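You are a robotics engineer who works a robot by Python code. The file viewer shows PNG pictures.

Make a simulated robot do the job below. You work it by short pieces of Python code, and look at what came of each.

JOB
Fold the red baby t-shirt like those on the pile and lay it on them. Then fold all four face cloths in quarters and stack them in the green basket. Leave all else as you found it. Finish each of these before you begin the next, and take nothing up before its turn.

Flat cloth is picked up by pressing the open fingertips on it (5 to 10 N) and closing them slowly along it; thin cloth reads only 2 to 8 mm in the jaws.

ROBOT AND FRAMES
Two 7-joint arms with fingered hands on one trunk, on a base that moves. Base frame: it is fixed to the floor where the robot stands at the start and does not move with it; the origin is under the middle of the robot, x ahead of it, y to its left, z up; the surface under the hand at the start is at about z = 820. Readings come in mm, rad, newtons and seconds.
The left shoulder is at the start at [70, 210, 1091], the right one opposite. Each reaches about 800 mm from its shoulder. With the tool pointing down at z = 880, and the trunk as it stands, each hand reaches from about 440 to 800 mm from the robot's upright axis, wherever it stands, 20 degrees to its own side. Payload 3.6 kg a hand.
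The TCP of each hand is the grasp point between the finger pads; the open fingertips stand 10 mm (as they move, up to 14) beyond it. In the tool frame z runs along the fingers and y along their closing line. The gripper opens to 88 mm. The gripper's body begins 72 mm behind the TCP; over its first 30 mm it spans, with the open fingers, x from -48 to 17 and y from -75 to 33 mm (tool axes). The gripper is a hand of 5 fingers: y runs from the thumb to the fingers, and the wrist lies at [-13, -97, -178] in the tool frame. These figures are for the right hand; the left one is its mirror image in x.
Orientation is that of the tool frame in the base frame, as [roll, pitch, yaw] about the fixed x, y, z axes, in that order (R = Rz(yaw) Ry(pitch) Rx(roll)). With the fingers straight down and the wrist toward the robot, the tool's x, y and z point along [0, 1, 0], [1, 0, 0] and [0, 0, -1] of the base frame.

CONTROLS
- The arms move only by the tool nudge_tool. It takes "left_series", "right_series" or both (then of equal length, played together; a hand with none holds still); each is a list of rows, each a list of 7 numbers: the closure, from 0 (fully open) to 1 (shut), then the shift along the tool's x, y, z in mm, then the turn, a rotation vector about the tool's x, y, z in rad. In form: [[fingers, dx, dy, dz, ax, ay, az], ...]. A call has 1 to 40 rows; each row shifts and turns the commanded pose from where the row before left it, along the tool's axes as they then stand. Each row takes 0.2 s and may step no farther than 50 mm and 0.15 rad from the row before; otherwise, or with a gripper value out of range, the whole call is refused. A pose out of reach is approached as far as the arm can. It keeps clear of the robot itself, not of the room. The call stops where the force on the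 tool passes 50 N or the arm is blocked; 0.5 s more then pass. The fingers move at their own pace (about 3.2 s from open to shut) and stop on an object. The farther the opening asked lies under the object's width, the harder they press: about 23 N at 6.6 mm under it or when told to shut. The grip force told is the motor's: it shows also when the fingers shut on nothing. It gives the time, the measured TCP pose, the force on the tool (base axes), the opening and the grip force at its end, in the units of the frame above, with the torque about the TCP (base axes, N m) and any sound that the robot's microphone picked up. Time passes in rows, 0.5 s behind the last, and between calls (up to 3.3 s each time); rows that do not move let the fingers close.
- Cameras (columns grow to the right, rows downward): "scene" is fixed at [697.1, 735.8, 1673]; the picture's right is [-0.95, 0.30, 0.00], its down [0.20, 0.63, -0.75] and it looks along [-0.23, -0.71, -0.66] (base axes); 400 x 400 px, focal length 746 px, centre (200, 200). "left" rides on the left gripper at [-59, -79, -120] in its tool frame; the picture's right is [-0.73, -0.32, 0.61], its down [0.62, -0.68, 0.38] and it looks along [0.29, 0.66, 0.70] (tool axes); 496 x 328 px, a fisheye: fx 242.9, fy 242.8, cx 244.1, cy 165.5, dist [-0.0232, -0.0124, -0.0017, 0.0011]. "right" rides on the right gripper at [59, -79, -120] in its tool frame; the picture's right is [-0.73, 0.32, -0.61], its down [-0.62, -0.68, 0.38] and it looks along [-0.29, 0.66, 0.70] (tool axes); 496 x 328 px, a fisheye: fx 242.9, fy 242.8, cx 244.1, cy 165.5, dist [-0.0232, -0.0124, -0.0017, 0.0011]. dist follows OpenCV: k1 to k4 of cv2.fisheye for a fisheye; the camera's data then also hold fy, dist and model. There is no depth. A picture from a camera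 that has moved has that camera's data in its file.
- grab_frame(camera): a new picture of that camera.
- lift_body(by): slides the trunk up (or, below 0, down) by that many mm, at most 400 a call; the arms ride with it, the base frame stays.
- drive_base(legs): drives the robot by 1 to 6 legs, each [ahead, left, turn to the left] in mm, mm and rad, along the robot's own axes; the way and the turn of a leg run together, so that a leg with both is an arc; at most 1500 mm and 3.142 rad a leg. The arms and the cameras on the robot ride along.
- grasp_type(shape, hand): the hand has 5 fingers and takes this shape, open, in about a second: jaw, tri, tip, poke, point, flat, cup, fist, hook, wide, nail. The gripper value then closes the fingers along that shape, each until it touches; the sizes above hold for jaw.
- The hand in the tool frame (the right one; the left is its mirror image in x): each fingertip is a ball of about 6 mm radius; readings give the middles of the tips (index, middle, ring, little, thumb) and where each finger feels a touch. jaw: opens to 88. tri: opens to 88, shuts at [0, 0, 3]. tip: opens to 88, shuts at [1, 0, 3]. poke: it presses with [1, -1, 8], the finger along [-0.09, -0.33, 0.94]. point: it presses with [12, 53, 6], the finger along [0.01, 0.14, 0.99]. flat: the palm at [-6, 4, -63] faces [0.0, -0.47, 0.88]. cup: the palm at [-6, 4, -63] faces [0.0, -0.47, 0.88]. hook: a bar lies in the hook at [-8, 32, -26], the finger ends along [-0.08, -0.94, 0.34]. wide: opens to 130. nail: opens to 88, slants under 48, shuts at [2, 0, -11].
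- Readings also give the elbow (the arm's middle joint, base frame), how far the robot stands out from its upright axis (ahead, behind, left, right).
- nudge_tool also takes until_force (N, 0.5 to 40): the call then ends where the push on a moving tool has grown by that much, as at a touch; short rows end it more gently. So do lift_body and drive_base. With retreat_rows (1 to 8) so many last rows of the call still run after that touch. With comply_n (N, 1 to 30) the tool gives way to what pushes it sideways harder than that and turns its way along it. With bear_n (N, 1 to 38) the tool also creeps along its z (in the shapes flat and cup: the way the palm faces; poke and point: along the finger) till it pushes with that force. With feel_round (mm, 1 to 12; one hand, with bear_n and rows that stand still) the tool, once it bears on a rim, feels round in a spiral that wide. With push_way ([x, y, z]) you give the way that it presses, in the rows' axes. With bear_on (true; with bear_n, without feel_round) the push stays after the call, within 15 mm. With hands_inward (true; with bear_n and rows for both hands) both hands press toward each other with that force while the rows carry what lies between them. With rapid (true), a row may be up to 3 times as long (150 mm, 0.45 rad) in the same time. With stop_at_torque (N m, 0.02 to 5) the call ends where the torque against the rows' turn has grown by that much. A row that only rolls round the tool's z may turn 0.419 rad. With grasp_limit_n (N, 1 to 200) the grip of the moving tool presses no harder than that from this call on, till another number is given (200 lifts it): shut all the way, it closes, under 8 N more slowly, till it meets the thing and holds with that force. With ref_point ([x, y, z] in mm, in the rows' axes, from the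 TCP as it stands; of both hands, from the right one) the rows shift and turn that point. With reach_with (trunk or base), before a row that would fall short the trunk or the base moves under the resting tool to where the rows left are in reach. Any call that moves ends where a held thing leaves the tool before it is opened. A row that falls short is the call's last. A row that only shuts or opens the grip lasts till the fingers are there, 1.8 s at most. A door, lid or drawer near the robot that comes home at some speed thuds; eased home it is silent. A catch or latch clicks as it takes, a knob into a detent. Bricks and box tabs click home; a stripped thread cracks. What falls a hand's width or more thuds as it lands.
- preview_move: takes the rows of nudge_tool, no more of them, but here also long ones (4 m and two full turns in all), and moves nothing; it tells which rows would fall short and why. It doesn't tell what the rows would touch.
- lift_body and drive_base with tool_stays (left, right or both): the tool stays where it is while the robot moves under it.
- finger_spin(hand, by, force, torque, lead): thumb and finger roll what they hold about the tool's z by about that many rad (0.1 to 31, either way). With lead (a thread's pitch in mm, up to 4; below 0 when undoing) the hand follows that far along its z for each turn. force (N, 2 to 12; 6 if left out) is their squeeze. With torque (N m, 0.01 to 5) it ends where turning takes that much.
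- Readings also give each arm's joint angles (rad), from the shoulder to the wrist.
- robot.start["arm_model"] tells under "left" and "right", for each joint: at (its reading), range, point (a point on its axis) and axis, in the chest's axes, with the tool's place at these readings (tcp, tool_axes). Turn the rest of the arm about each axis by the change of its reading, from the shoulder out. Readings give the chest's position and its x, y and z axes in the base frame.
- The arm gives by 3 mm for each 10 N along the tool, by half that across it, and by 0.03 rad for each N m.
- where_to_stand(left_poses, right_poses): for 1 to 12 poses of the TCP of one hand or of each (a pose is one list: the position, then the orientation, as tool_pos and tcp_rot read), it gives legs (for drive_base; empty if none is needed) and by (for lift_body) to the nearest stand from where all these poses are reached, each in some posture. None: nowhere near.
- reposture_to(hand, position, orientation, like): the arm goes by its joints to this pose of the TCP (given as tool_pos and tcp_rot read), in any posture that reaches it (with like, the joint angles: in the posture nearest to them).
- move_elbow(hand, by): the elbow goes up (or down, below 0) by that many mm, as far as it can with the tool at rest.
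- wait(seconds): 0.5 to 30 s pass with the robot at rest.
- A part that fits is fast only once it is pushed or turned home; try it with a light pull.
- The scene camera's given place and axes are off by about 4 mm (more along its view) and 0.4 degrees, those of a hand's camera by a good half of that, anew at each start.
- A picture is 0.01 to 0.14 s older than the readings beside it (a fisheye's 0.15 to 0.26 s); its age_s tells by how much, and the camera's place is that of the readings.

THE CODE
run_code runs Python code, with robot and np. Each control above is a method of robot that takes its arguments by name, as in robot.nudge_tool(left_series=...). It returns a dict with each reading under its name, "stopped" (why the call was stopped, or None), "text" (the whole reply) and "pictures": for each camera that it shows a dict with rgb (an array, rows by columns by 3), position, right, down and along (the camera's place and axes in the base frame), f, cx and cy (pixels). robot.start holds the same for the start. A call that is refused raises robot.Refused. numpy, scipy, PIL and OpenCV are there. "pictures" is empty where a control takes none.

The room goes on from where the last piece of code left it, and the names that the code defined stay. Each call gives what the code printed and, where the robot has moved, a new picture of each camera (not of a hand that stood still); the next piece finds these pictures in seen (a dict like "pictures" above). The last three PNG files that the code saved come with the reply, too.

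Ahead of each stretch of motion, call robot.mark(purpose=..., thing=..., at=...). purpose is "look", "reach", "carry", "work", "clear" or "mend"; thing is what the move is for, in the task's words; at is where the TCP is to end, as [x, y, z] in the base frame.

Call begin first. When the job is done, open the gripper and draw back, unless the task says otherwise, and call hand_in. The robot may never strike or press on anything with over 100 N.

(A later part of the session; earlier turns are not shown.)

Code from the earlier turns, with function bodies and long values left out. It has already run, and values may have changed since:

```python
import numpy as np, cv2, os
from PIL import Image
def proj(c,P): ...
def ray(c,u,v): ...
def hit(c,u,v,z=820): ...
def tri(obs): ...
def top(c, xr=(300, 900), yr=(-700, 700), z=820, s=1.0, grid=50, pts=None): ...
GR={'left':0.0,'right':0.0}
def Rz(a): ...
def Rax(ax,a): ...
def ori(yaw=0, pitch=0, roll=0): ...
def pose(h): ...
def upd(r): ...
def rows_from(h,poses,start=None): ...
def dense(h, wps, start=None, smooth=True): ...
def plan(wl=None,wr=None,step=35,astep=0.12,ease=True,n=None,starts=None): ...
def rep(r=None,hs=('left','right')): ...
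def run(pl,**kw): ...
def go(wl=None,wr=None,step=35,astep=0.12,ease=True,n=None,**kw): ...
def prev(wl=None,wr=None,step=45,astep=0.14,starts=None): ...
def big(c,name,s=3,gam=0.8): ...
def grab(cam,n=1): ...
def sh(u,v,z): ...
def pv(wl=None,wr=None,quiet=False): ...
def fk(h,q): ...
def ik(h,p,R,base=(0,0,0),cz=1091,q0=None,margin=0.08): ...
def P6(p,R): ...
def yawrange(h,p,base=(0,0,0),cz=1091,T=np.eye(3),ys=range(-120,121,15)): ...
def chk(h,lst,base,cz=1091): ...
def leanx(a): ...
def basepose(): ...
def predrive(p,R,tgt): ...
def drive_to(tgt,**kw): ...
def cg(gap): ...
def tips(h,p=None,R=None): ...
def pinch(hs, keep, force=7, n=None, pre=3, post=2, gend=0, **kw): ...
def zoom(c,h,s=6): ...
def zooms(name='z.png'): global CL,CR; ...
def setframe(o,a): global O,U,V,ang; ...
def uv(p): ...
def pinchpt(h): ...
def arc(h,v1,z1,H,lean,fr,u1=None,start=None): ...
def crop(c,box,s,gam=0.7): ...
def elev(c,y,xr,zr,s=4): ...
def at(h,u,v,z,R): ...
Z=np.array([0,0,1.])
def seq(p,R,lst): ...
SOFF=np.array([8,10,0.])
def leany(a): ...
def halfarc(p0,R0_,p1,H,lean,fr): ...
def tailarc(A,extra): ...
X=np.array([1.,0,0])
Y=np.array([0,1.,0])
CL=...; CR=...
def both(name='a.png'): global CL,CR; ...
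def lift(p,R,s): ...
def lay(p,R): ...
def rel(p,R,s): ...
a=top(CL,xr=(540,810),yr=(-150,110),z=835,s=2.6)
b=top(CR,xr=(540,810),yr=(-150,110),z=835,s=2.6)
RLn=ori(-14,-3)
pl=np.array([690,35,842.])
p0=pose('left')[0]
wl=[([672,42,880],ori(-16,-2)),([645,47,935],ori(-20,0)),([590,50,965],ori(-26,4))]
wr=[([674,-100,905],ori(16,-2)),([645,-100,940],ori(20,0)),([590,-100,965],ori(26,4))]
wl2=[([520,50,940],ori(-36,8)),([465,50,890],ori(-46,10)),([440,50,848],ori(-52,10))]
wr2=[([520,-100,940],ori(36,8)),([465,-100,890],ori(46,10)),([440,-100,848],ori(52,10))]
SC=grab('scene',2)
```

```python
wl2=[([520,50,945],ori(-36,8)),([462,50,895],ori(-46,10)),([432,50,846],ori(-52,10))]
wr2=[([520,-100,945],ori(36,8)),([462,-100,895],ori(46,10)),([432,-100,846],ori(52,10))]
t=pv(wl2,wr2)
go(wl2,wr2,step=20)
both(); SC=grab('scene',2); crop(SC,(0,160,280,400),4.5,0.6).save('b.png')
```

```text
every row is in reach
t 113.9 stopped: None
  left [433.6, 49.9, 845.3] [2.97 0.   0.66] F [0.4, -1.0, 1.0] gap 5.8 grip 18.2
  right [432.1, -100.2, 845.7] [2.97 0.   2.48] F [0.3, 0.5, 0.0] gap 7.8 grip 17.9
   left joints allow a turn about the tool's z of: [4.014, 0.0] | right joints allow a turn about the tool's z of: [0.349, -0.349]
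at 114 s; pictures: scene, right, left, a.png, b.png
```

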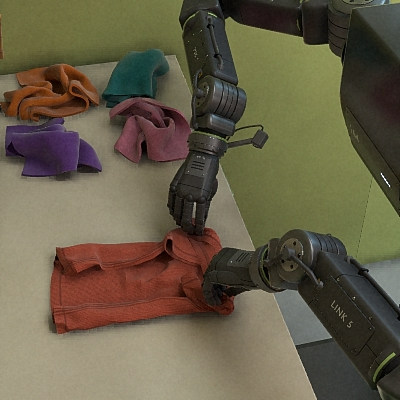

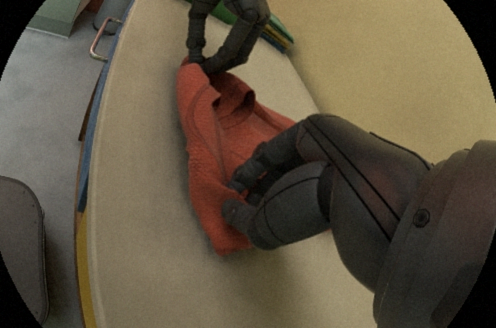

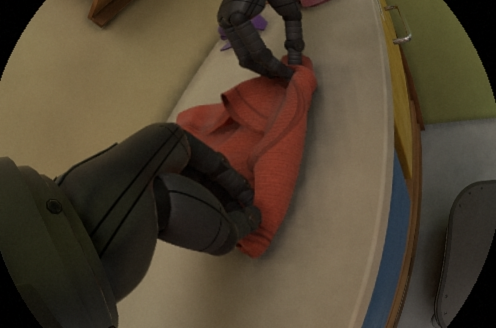

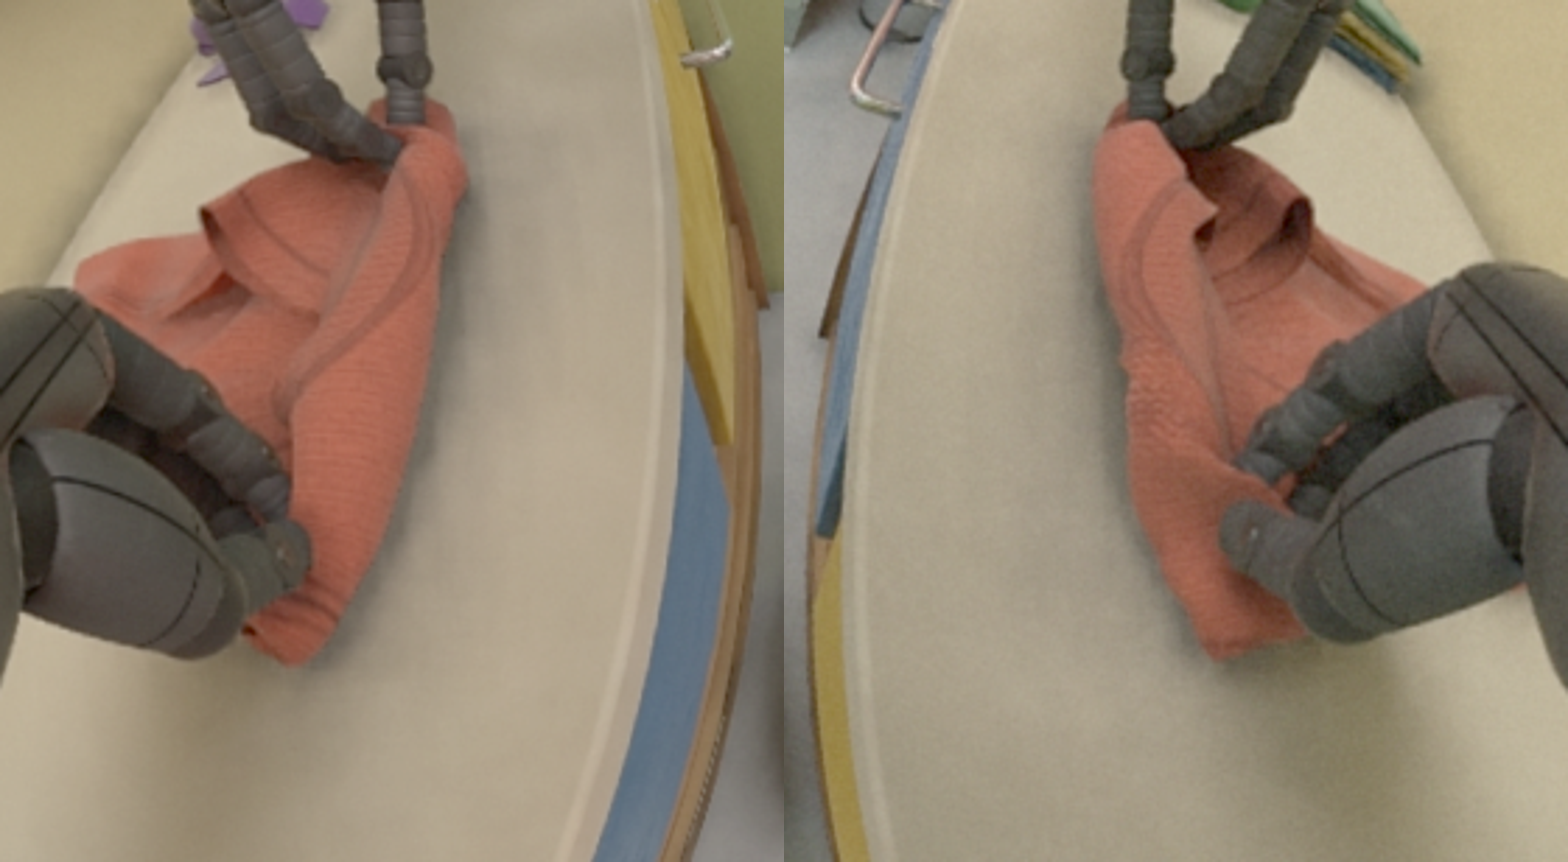

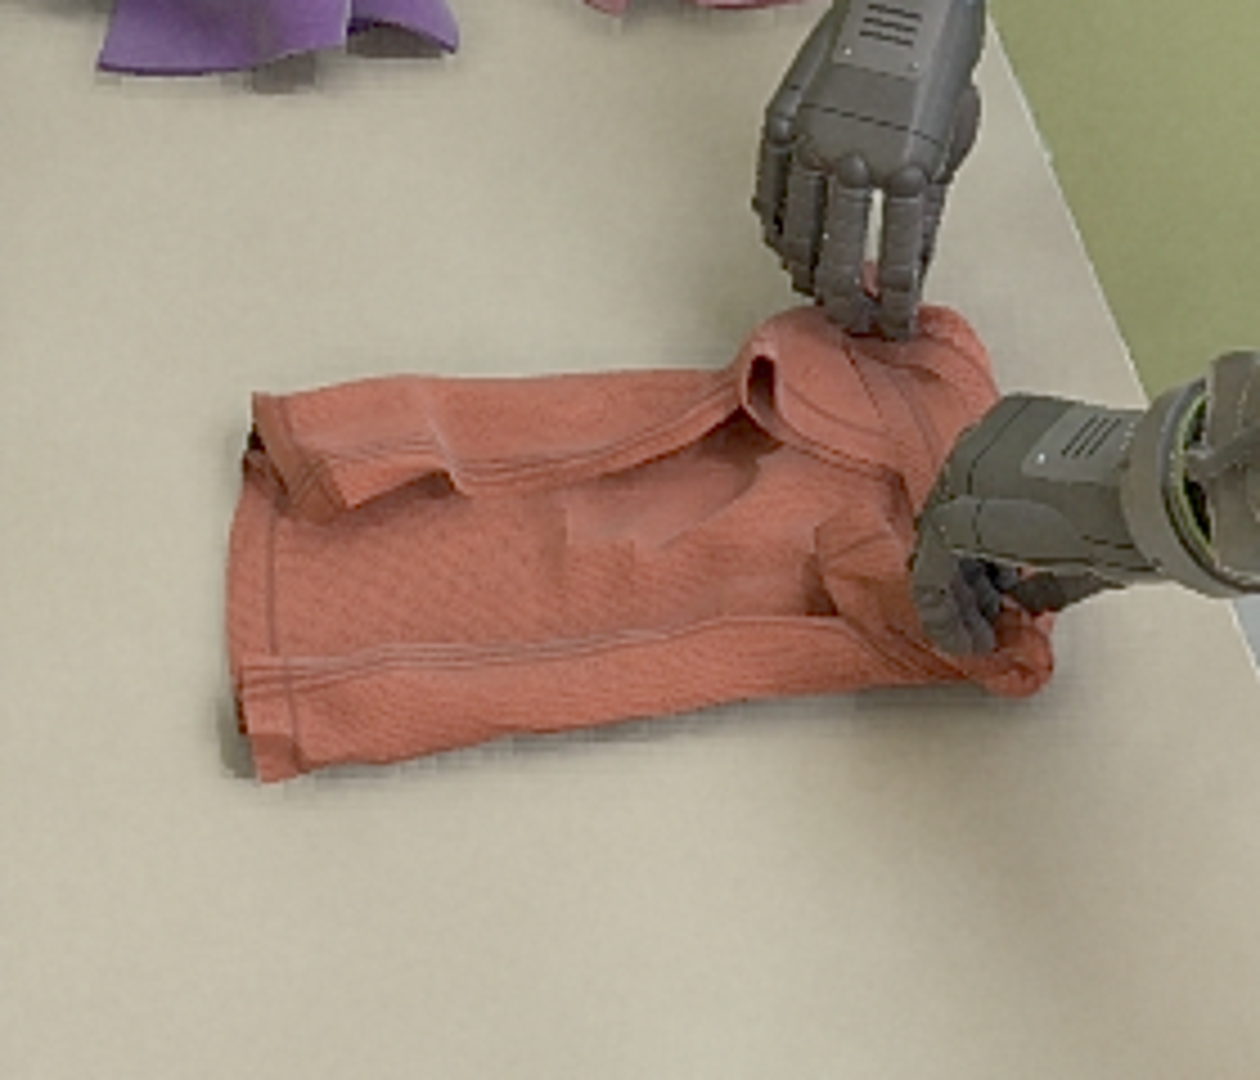

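```python
pL,RLc=pose('left'); pR,RRc=pose('right')
def rel(p,R,s):
    y=R[:,1].copy(); y[2]=0
    L=[(-3*y,cg(12),0),(-7*y,cg(18),0),(-11*y-3*X,cg(24),2),(-14*y-8*X+2*Z,cg(28),5),(-15*y-14*X+8*Z,cg(28),8),(-15*y-16*X+25*Z+s*4*Y,cg(28),9),(-15*y-6*X+50*Z+s*10*Y,cg(28),7),(-15*y+18*X+66*Z+s*10*Y,cg(28),4),(-15*y+45*X+72*Z+s*10*Y,cg(28),0)]
    return [(p+d,Rz(-s*a)@R,g) for d,g,a in L]
pl={'left':rel(pL,RLc,1),'right':rel(pR,RRc,-1)}
t=pv(pl['left'],pl['right'])
run(pl)
both(); SC=grab('scene',2); crop(SC,(0,160,280,400),4.5,0.6).save('b.png')
a=top(CL,xr=(330,760),yr=(-170,130),z=828,s=2.2); b=top(CR,xr=(330,760),yr=(-170,130),z=828,s=2.2)
Image.fromarray(np.hstack([np.array(a),np.array(b)])).save('c.png')
```

```text
left hand would fall short: row 1, 3, 5, 6 (row 1: joint 4 at its end (1 is at the shoulder); short by 5.0 mm and 0.0 rad; another posture of the arm reaches the last pose; with reach_with the robot looks for a place from which the rows are in reach)
t 114.8 stopped: None
  left [433.7, 49.8, 845.5] [2.97 0.   0.66] F [0.0, -0.7, 1.0] gap 12.1 grip 0.0
  right [430.2, -102.3, 845.2] [2.97 0.   2.48] F [0.1, 0.0, -0.2] gap 11.7 grip 0.0
   left hand out of reach, approached as far as the arm can: row 1 (row 1: joint 4 at its end (1 is at the shoulder); short by 5.0 mm and 0.0 rad) | left joints allow a turn about the tool's z of: [4.014, 0.0] | right joints allow a turn about the tool's z of: [0.175, -0.349]
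at 115 s; pictures: scene, right, left, a.png, b.png, c.png
```

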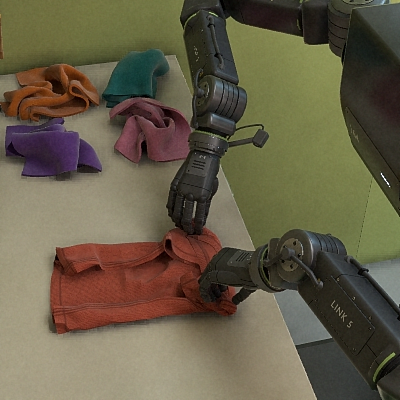

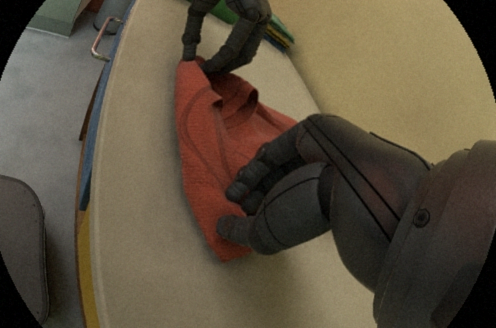

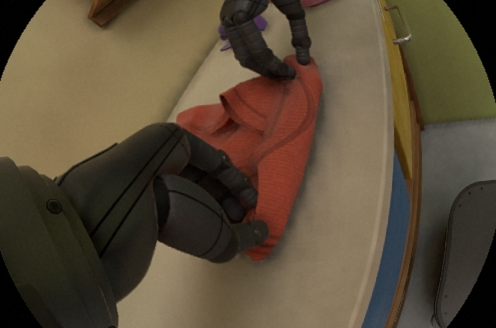

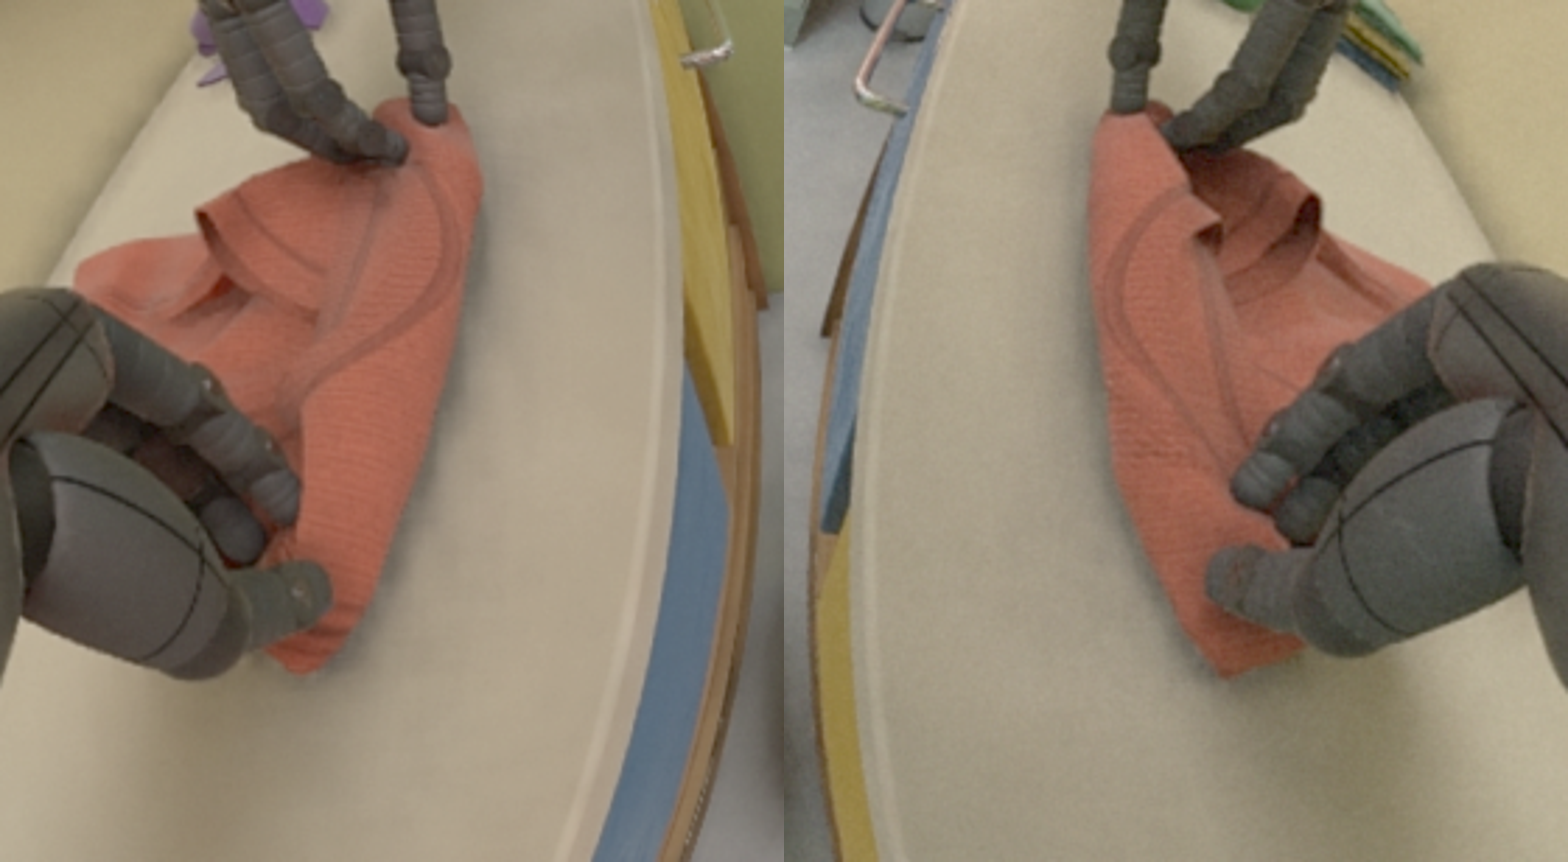

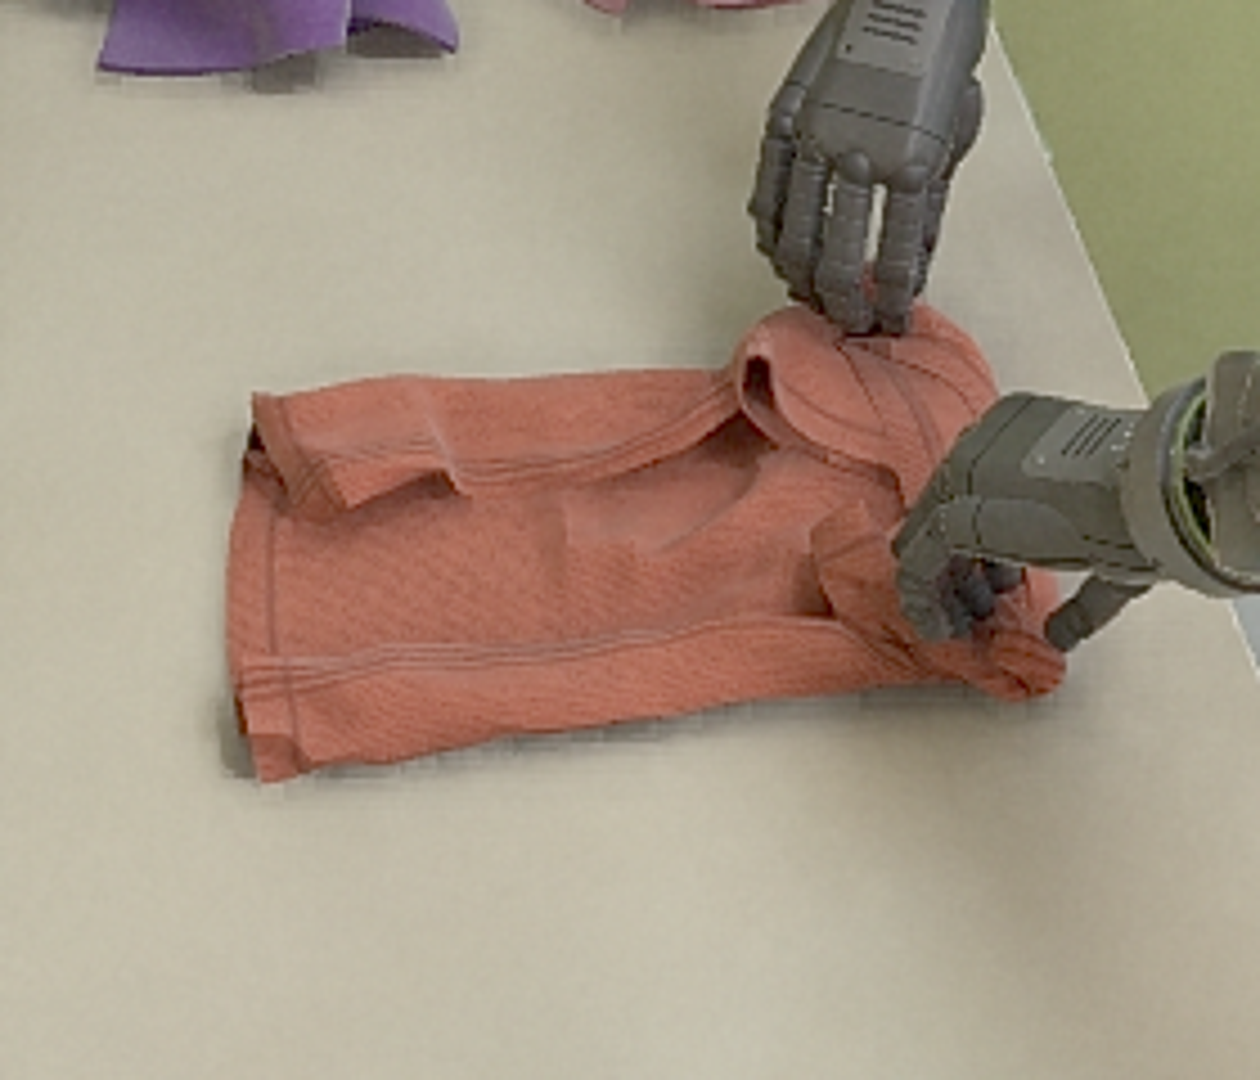

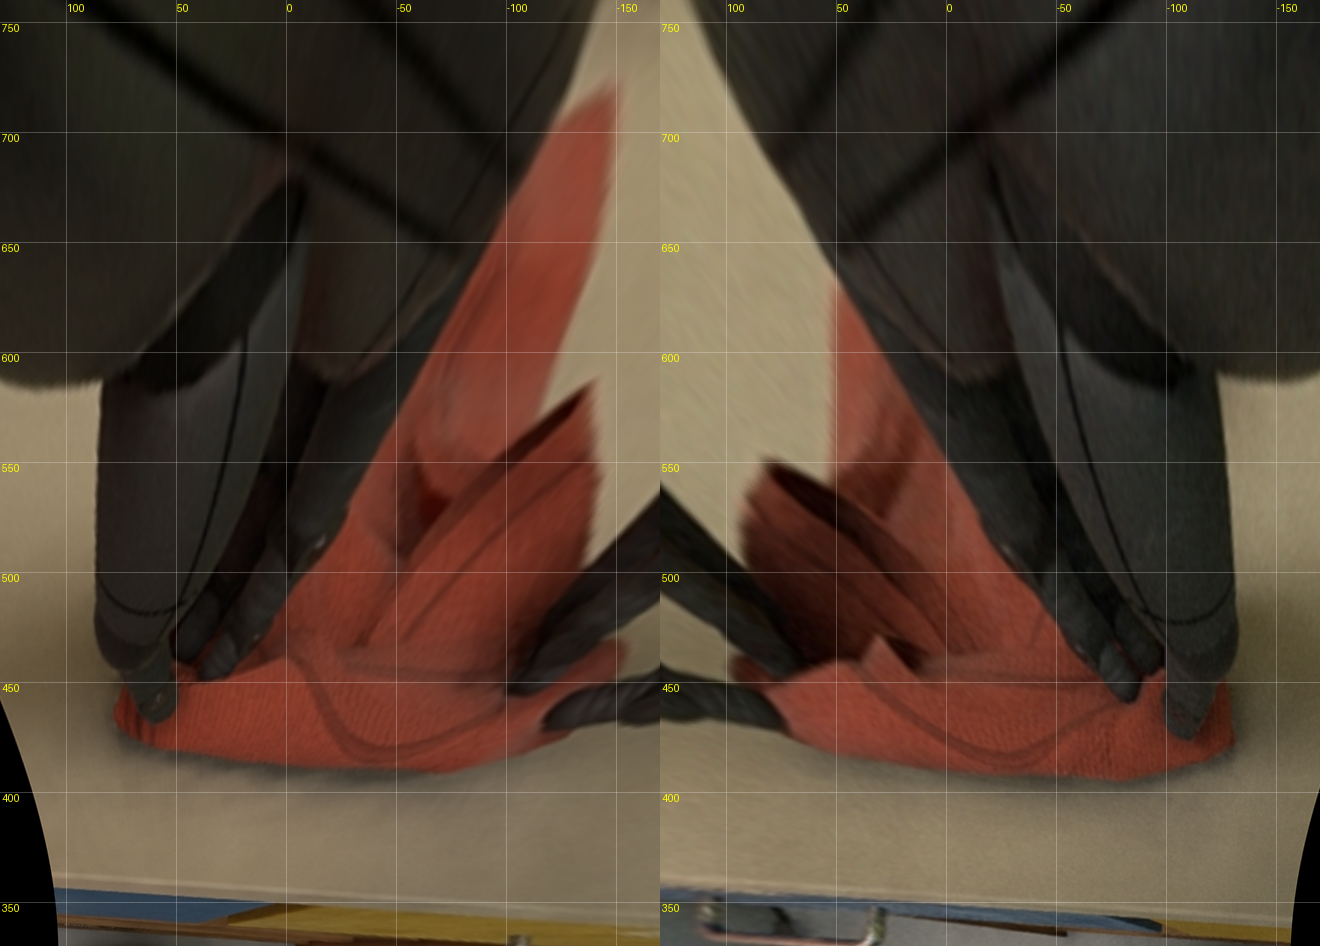

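```python
GR['left']=GR['right']=cg(12)
for yw,ln in ((65,0),(75,0),(85,0),(85,-12),(95,-12),(95,-22),(105,-22)):
    wl=[([432,52,868],ori(-62,6)),([410,54,880],leany(ln/2)@ori(-yw*.9)),([382,54,848],leany(ln)@ori(-yw))]
    wr=[([428,-104,868],ori(62,6)),([406,-104,880],leany(ln/2)@ori(yw*.9)),([378,-104,848],leany(ln)@ori(yw))]
    print(yw,ln,pv(wl,wr,quiet=True)[:230])
```

```text
65 0 left hand would fall short: row 2, 3 (row 2: joint 4 at its end (1 is at the shoulder); short by 10.0 mm and 0.035 rad; the last pose is in reach with the trunk moved by 50.0 mm; with reach_with the robot looks for a place from wh
75 0 left hand would fall short: row 3 (row 3: joint 4 at its end (1 is at the shoulder); short by 11.0 mm and 0.035 rad; the last pose is in reach with the trunk moved by 50.0 mm; with reach_with the robot looks for a place from which
85 0 every row is in reach
85 -12 left hand would fall short: row 3 (row 3: joint 4 at its end (1 is at the shoulder); short by 38.0 mm and 0.157 rad; the last pose is in reach with the trunk moved by 50.0 mm; with reach_with the robot looks for a place from which
95 -12 left hand would fall short: row 3 (row 3: joint 4 at its end (1 is at the shoulder); short by 11.0 mm and 0.052 rad; the last pose is in reach with the trunk moved by 50.0 mm; with reach_with the robot looks for a place from which
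95 -22 left hand would fall short: row 3 (row 3: joint 4 at its end (1 is at the shoulder); short by 40.0 mm and 0.227 rad; the last pose is in reach with the trunk moved by 100.0 mm; with reach_with the robot looks for a place from whic
105 -22 left hand would fall short: row 3 (row 3: joint 4 at its end (1 is at the shoulder); short by 22.0 mm and 0.14 rad; the last pose is in reach with the trunk moved by 50.0 mm; with reach_with the robot looks for a place from which
at 115 s; pictures: scene
```

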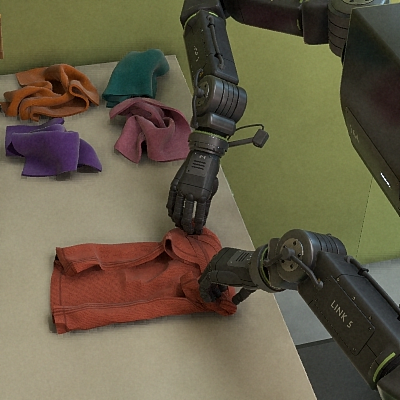

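```python
pL,RLc=pose('left'); pR,RRc=pose('right')
pl={'left':[(pL+[1,0,-2],RLc,1),(pL+[1,0,-3],RLc,1),(pL+[1,0,-3],RLc,1),(pL+[1,0,-3],RLc,1)],'right':[(pR+[2,2,-2],RRc,1),(pR+[3,2,-3],RRc,1),(pR+[3,2,-3],RRc,1),(pR+[3,2,-3],RRc,1)]}
r=run(pl)
if r['left_finger_gap']>2 and r['right_finger_gap']>2:
    r=go([(pose('left')[0]+[1,0,26],None)],[(pose('right')[0]+[1,0,26],None)],step=12)
    if not r['stopped']:
        b=basepose(); drive_to((b[0]-52,b[1]+3,b[2]))
both(); SC=grab('scene',2); crop(SC,(20,160,300,400),4.5,0.6).save('b.png')
```

```text
t 116.3 stopped: None
  left [434.8, 50.0, 843.1] [2.97 0.   0.66] F [-0.2, -0.9, 2.2] gap 0.0 grip 18.1
  right [432.9, -100.5, 842.9] [2.97 0.   2.48] F [-0.4, 0.3, 0.0] gap 0.0 grip 18.0
   left_mean force: [-0.27, -1.14, 2.13] | right_mean force: [-0.35, 0.09, 0.27] | left joints allow a turn about the tool's z of: [4.014, 0.0] | right joints allow a turn about the tool's z of: [0.349, -0.349]
at 117 s; pictures: scene, right, left, a.png, b.png
```

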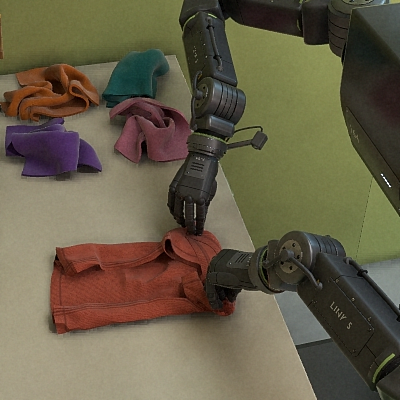

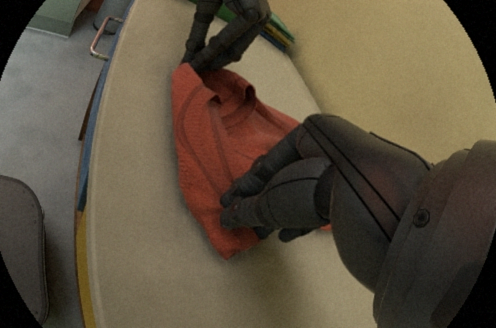

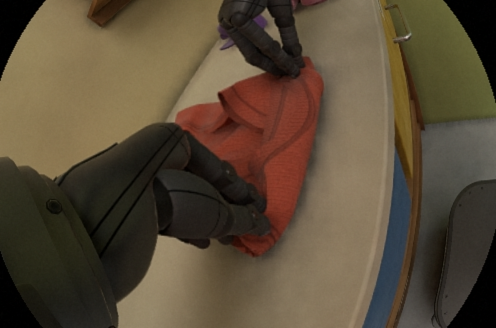

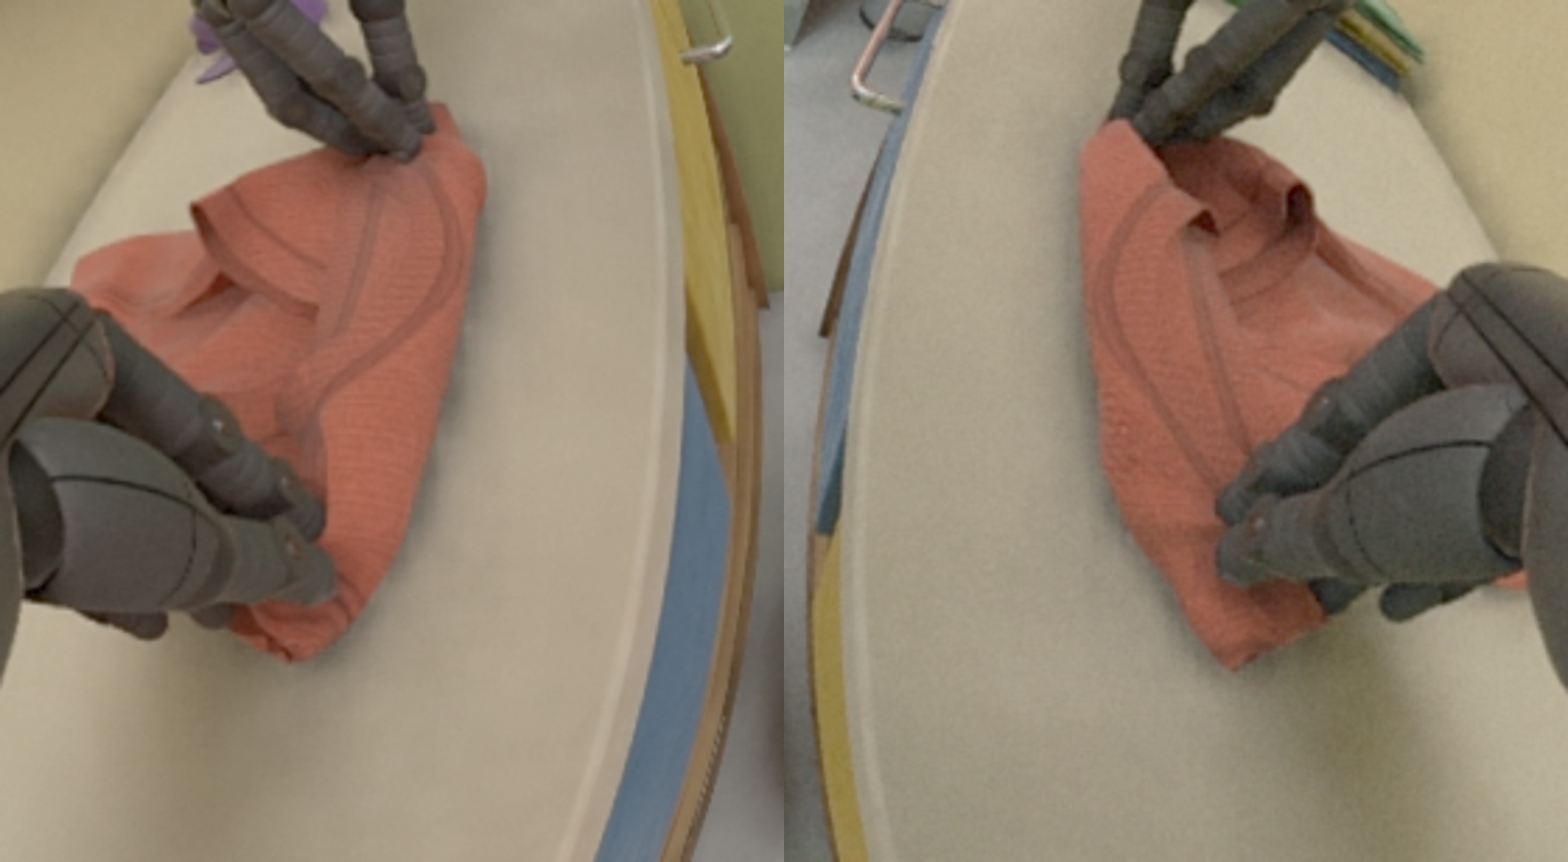

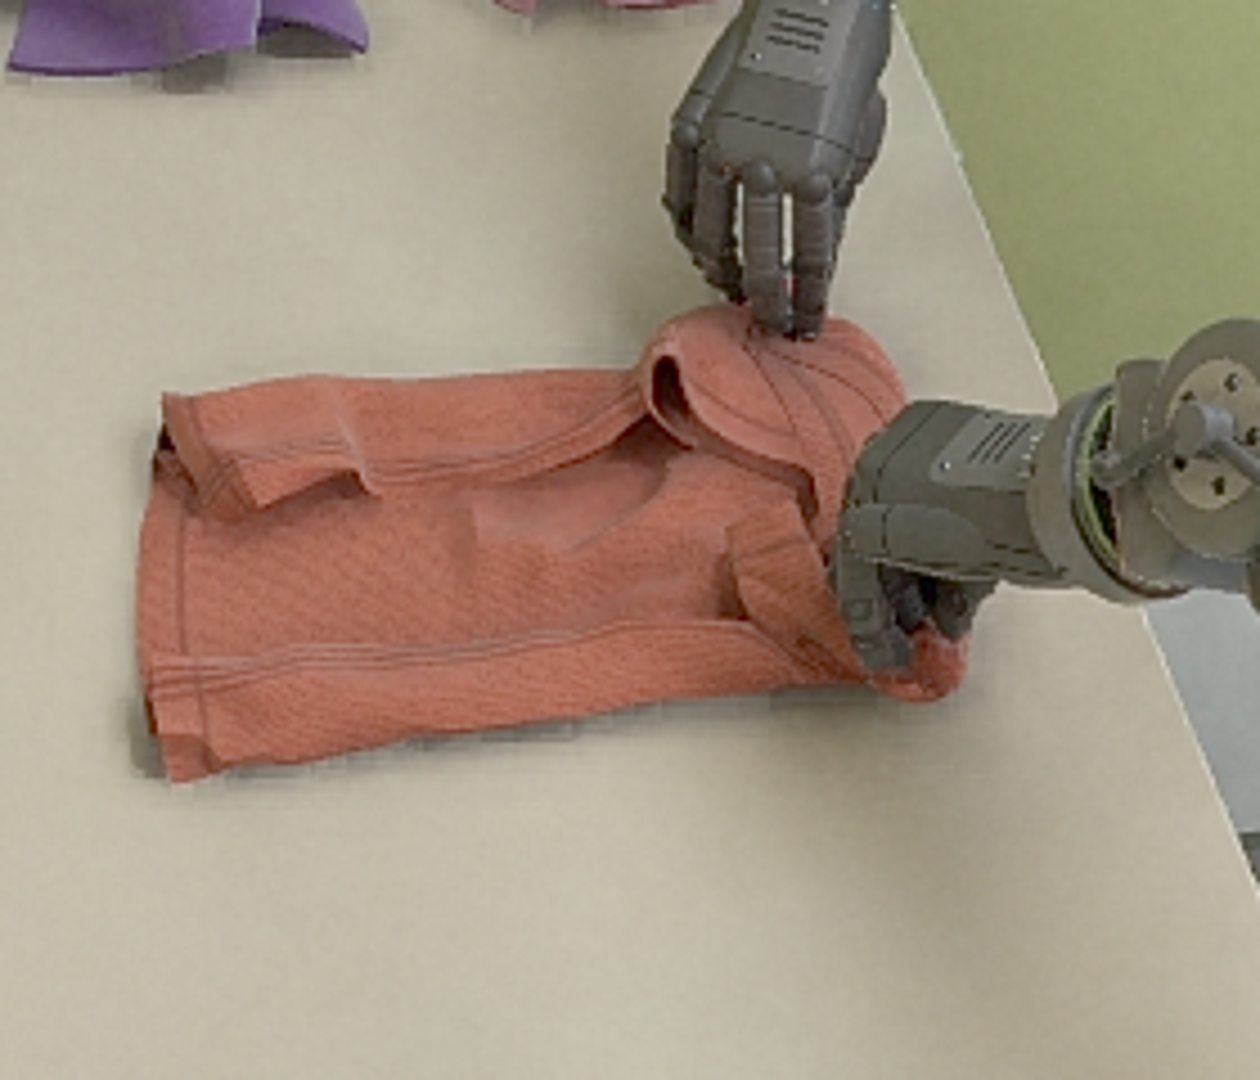

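```python
def gog(wl=None,wr=None,**kw):
    t=pv(wl,wr,quiet=True)
    if not t.startswith('every'):
        print('NOT MOVED:',t); raise RuntimeError('out of reach')
    return go(wl,wr,**kw)
def tops(xr,yr,z,s=2.2,name='c.png',pts=None,scene=False):
    ims=[np.array(top(c,xr=xr,yr=yr,z=z,s=s,pts=pts)) for c in (CL,CR)]
    if scene:
        c=dict(SC); c['position']=SC['position']-SOFF; ims.append(np.array(top(c,xr=xr,yr=yr,z=z,s=s,pts=pts)))
    Image.fromarray(np.hstack(ims)).save(name)
def look():
    global CL,CR,SC
    CL=grab('left',2); CR=grab('right',2); SC=grab('scene',2)
robot.mark(purpose='mend',thing='red t-shirt, draw the strip toward the wall',at=[700,30,835])
gog([([438,52,885],None,cg(30)),([520,48,905],ori(-40)),([620,40,895],ori(-30))],[([436,-102,885],None,cg(30)),([520,-98,905],ori(40)),([620,-92,895],ori(30))],step=30)
look(); tops((380,760),(-150,110),828,2.0,scene=True,pts=np.r_[tips('left'),tips('right')]); crop(SC,(20,160,300,400),4.5,0.6).save('b.png')
```

```text
NOT MOVED: left hand would fall short: row 1 (row 1: joint 4 at its end (1 is at the shoulder); short by 29.0 mm and 0.0 rad; another posture of the arm reaches the last pose; with reach_with the robot looks for a place from which the rows are in reach)
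Traceback (most recent call last):
  File "code52", line 16, in <module>
    gog([([438,52,885],None,cg(30)),([520,48,905],ori(-40)),([620,40,895],ori(-30))],[([436,-102,885],None,cg(30)),([520,-98,905],ori(40)),([620,-92,895],ori(30))],step=30)
    ~~~^^^^^^^^^^^^^^^^^^^^^^^^^^^^^^^^^^^^^^^^^^^^^^^^^^^^^^^^^^^^^^^^^^^^^^^^^^^^^^^^^^^^^^^^^^^^^^^^^^^^^^^^^^^^^^^^^^^^^^^^^^^^^^^^^^^^^^^^^^^^^^^^^^^^^^^^^^^^^^^^^^^^^
  File "code52", line 5, in gog
    print('NOT MOVED:',t); raise RuntimeError('out of reach')
                           ^^^^^^^^^^^^^^^^^^^^^^^^^^^^^^^^^^
RuntimeError: out of reach
at 117 s; pictures: scene
```

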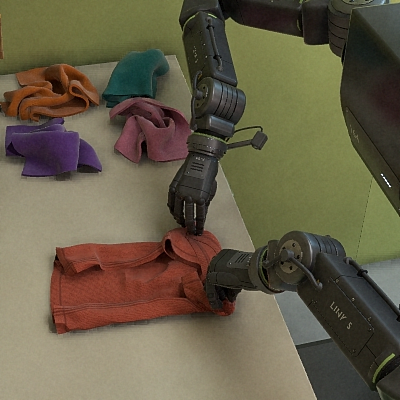

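```python
gog([([438,52,868],ori(-54,0),cg(8)),([455,52,895],ori(-52,-2),cg(30)),([520,48,912],ori(-42)),([620,40,895],ori(-30))],[([436,-102,868],ori(54,0),cg(8)),([455,-102,895],ori(52,-2),cg(30)),([520,-98,912],ori(42)),([620,-92,895],ori(30))],step=30)
look(); tops((380,760),(-150,110),828,2.0,scene=True,pts=np.r_[tips('left'),tips('right')]); crop(SC,(20,160,300,400),4.5,0.6).save('b.png')
```

```text
t 119.3 stopped: None
  left [620.3, 40.2, 893.5] [-3.14  0.    1.04] F [-0.3, -0.3, 0.4] gap 29.1 grip 0.1
  right [620.1, -91.3, 895.3] [ 3.14 -0.    2.1 ] F [-0.7, -0.3, -0.1] gap 30.3 grip 0.1
   left joints allow a turn about the tool's z of: [1.571, -1.92] | right joints allow a turn about the tool's z of: [1.92, -1.396]
at 119 s; pictures: scene, right, left, c.png, b.png
```

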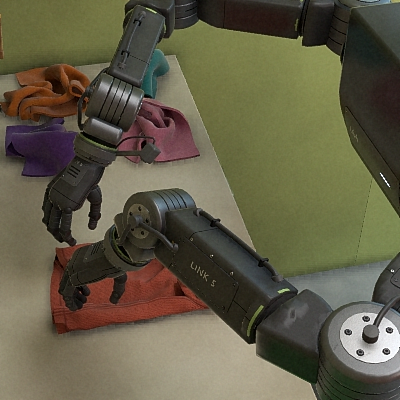

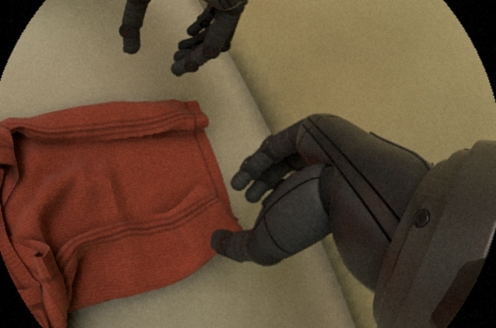

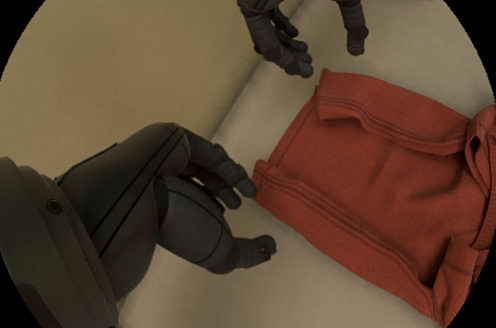

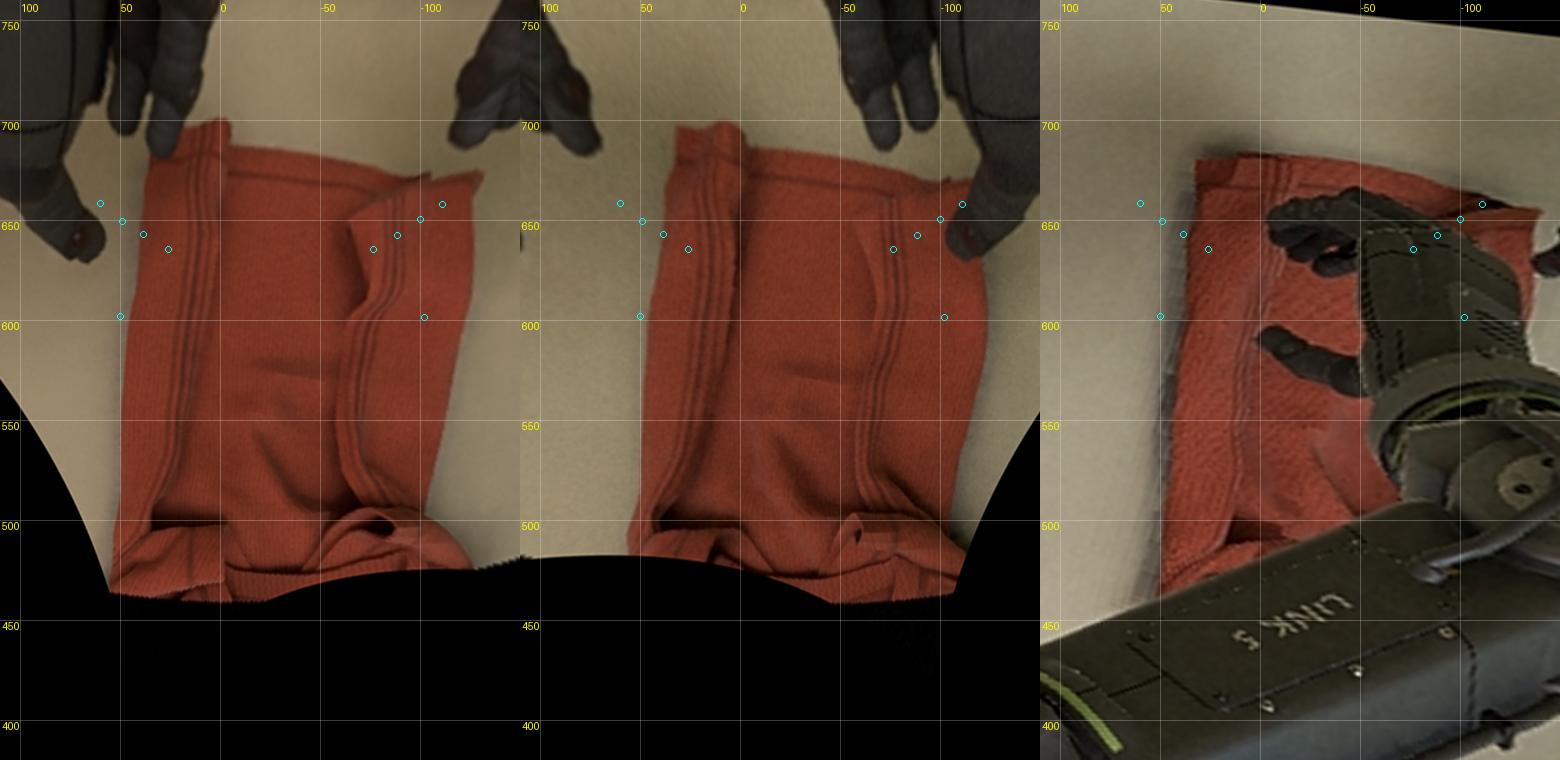

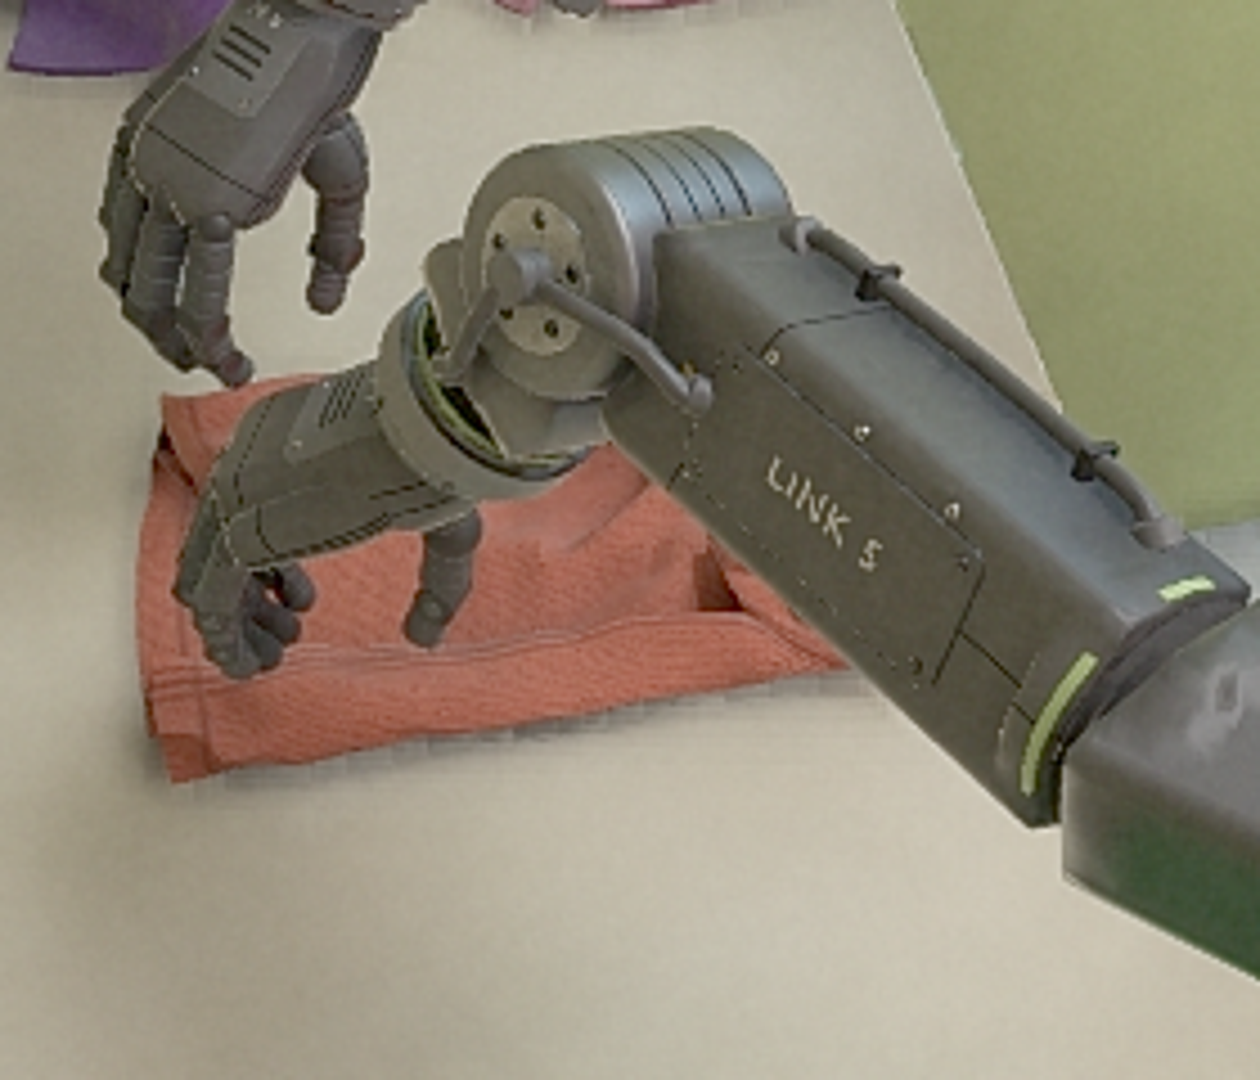

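```python
def slide(ds,force=2.5,pre=3,n=8,**kw):
    ser={}
    w=np.sin(np.linspace(0.35,np.pi-0.35,n)); w/=w.sum()
    for h,d in ds.items():
        R=pose(h)[1]; dd=R.T@np.array([d[0],d[1],0.])
        ser[h+'_series']=[[float(GR[h]),0,0,0,0,0,0]]*pre+[[float(GR[h])]+[float(v) for v in dd*x]+[0,0,0] for x in w]
    r=upd(robot.nudge_tool(**ser,bear_n=force,**kw)); rep(r,tuple(ds)); return r
gog([([622,18,870],ori(-20)),([622,18,838],ori(-18))],[([615,-88,870],ori(24)),([615,-88,838],ori(24))],step=20)
slide({'left':(76,14),'right':(86,14)},force=3)
pL=pose('left')[0]; pR=pose('right')[0]
gog([(pL+[0,0,25],None),([640,45,900],ori(-32)),([560,50,915],ori(-42))],[(pR+[0,0,25],None),([640,-92,900],ori(32)),([560,-100,915],ori(42))],step=32)
look(); tops((380,790),(-150,110),828,2.0,scene=True); crop(SC,(0,160,280,400),4.5,0.6).save('b.png'); both()
```

```text
t 120.7 stopped: None
  left [621.6, 17.2, 838.6] [3.14 0.   1.25] F [-0.2, -0.5, 0.7] gap 29.1 grip 0.1
  right [615.2, -88.5, 838.6] [-3.14  0.    1.99] F [-0.4, -0.3, 0.6] gap 30.1 grip 0.1
   left joints allow a turn about the tool's z of: [1.92, -1.222] | right joints allow a turn about the tool's z of: [0.698, -1.745]
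t 123.6 stopped: None
  left [697.9, 31.7, 834.3] [-3.14  0.    1.25] F [-1.1, -0.9, 1.8] gap 27.4 grip 0.0
  right [701.2, -74.6, 834.5] [3.14 0.   1.99] F [-1.5, 0.1, 2.0] gap 30.9 grip 0.0
   left joints allow a turn about the tool's z of: [1.396, -1.222] | right joints allow a turn about the tool's z of: [1.222, -1.047]
t 125.9 stopped: None
  left [560.3, 48.5, 913.6] [-3.14  0.    0.84] F [0.2, -0.4, 0.0] gap 31.3 grip 0.0
  right [560.1, -99.7, 914.0] [3.14 0.   2.3 ] F [0.0, -0.3, -0.6] gap 30.6 grip 0.1
   left joints allow a turn about the tool's z of: [1.745, -2.269] | right joints allow a turn about the tool's z of: [2.269, -1.571]
at 126 s; pictures: scene, right, left, c.png, b.png, a.png
```

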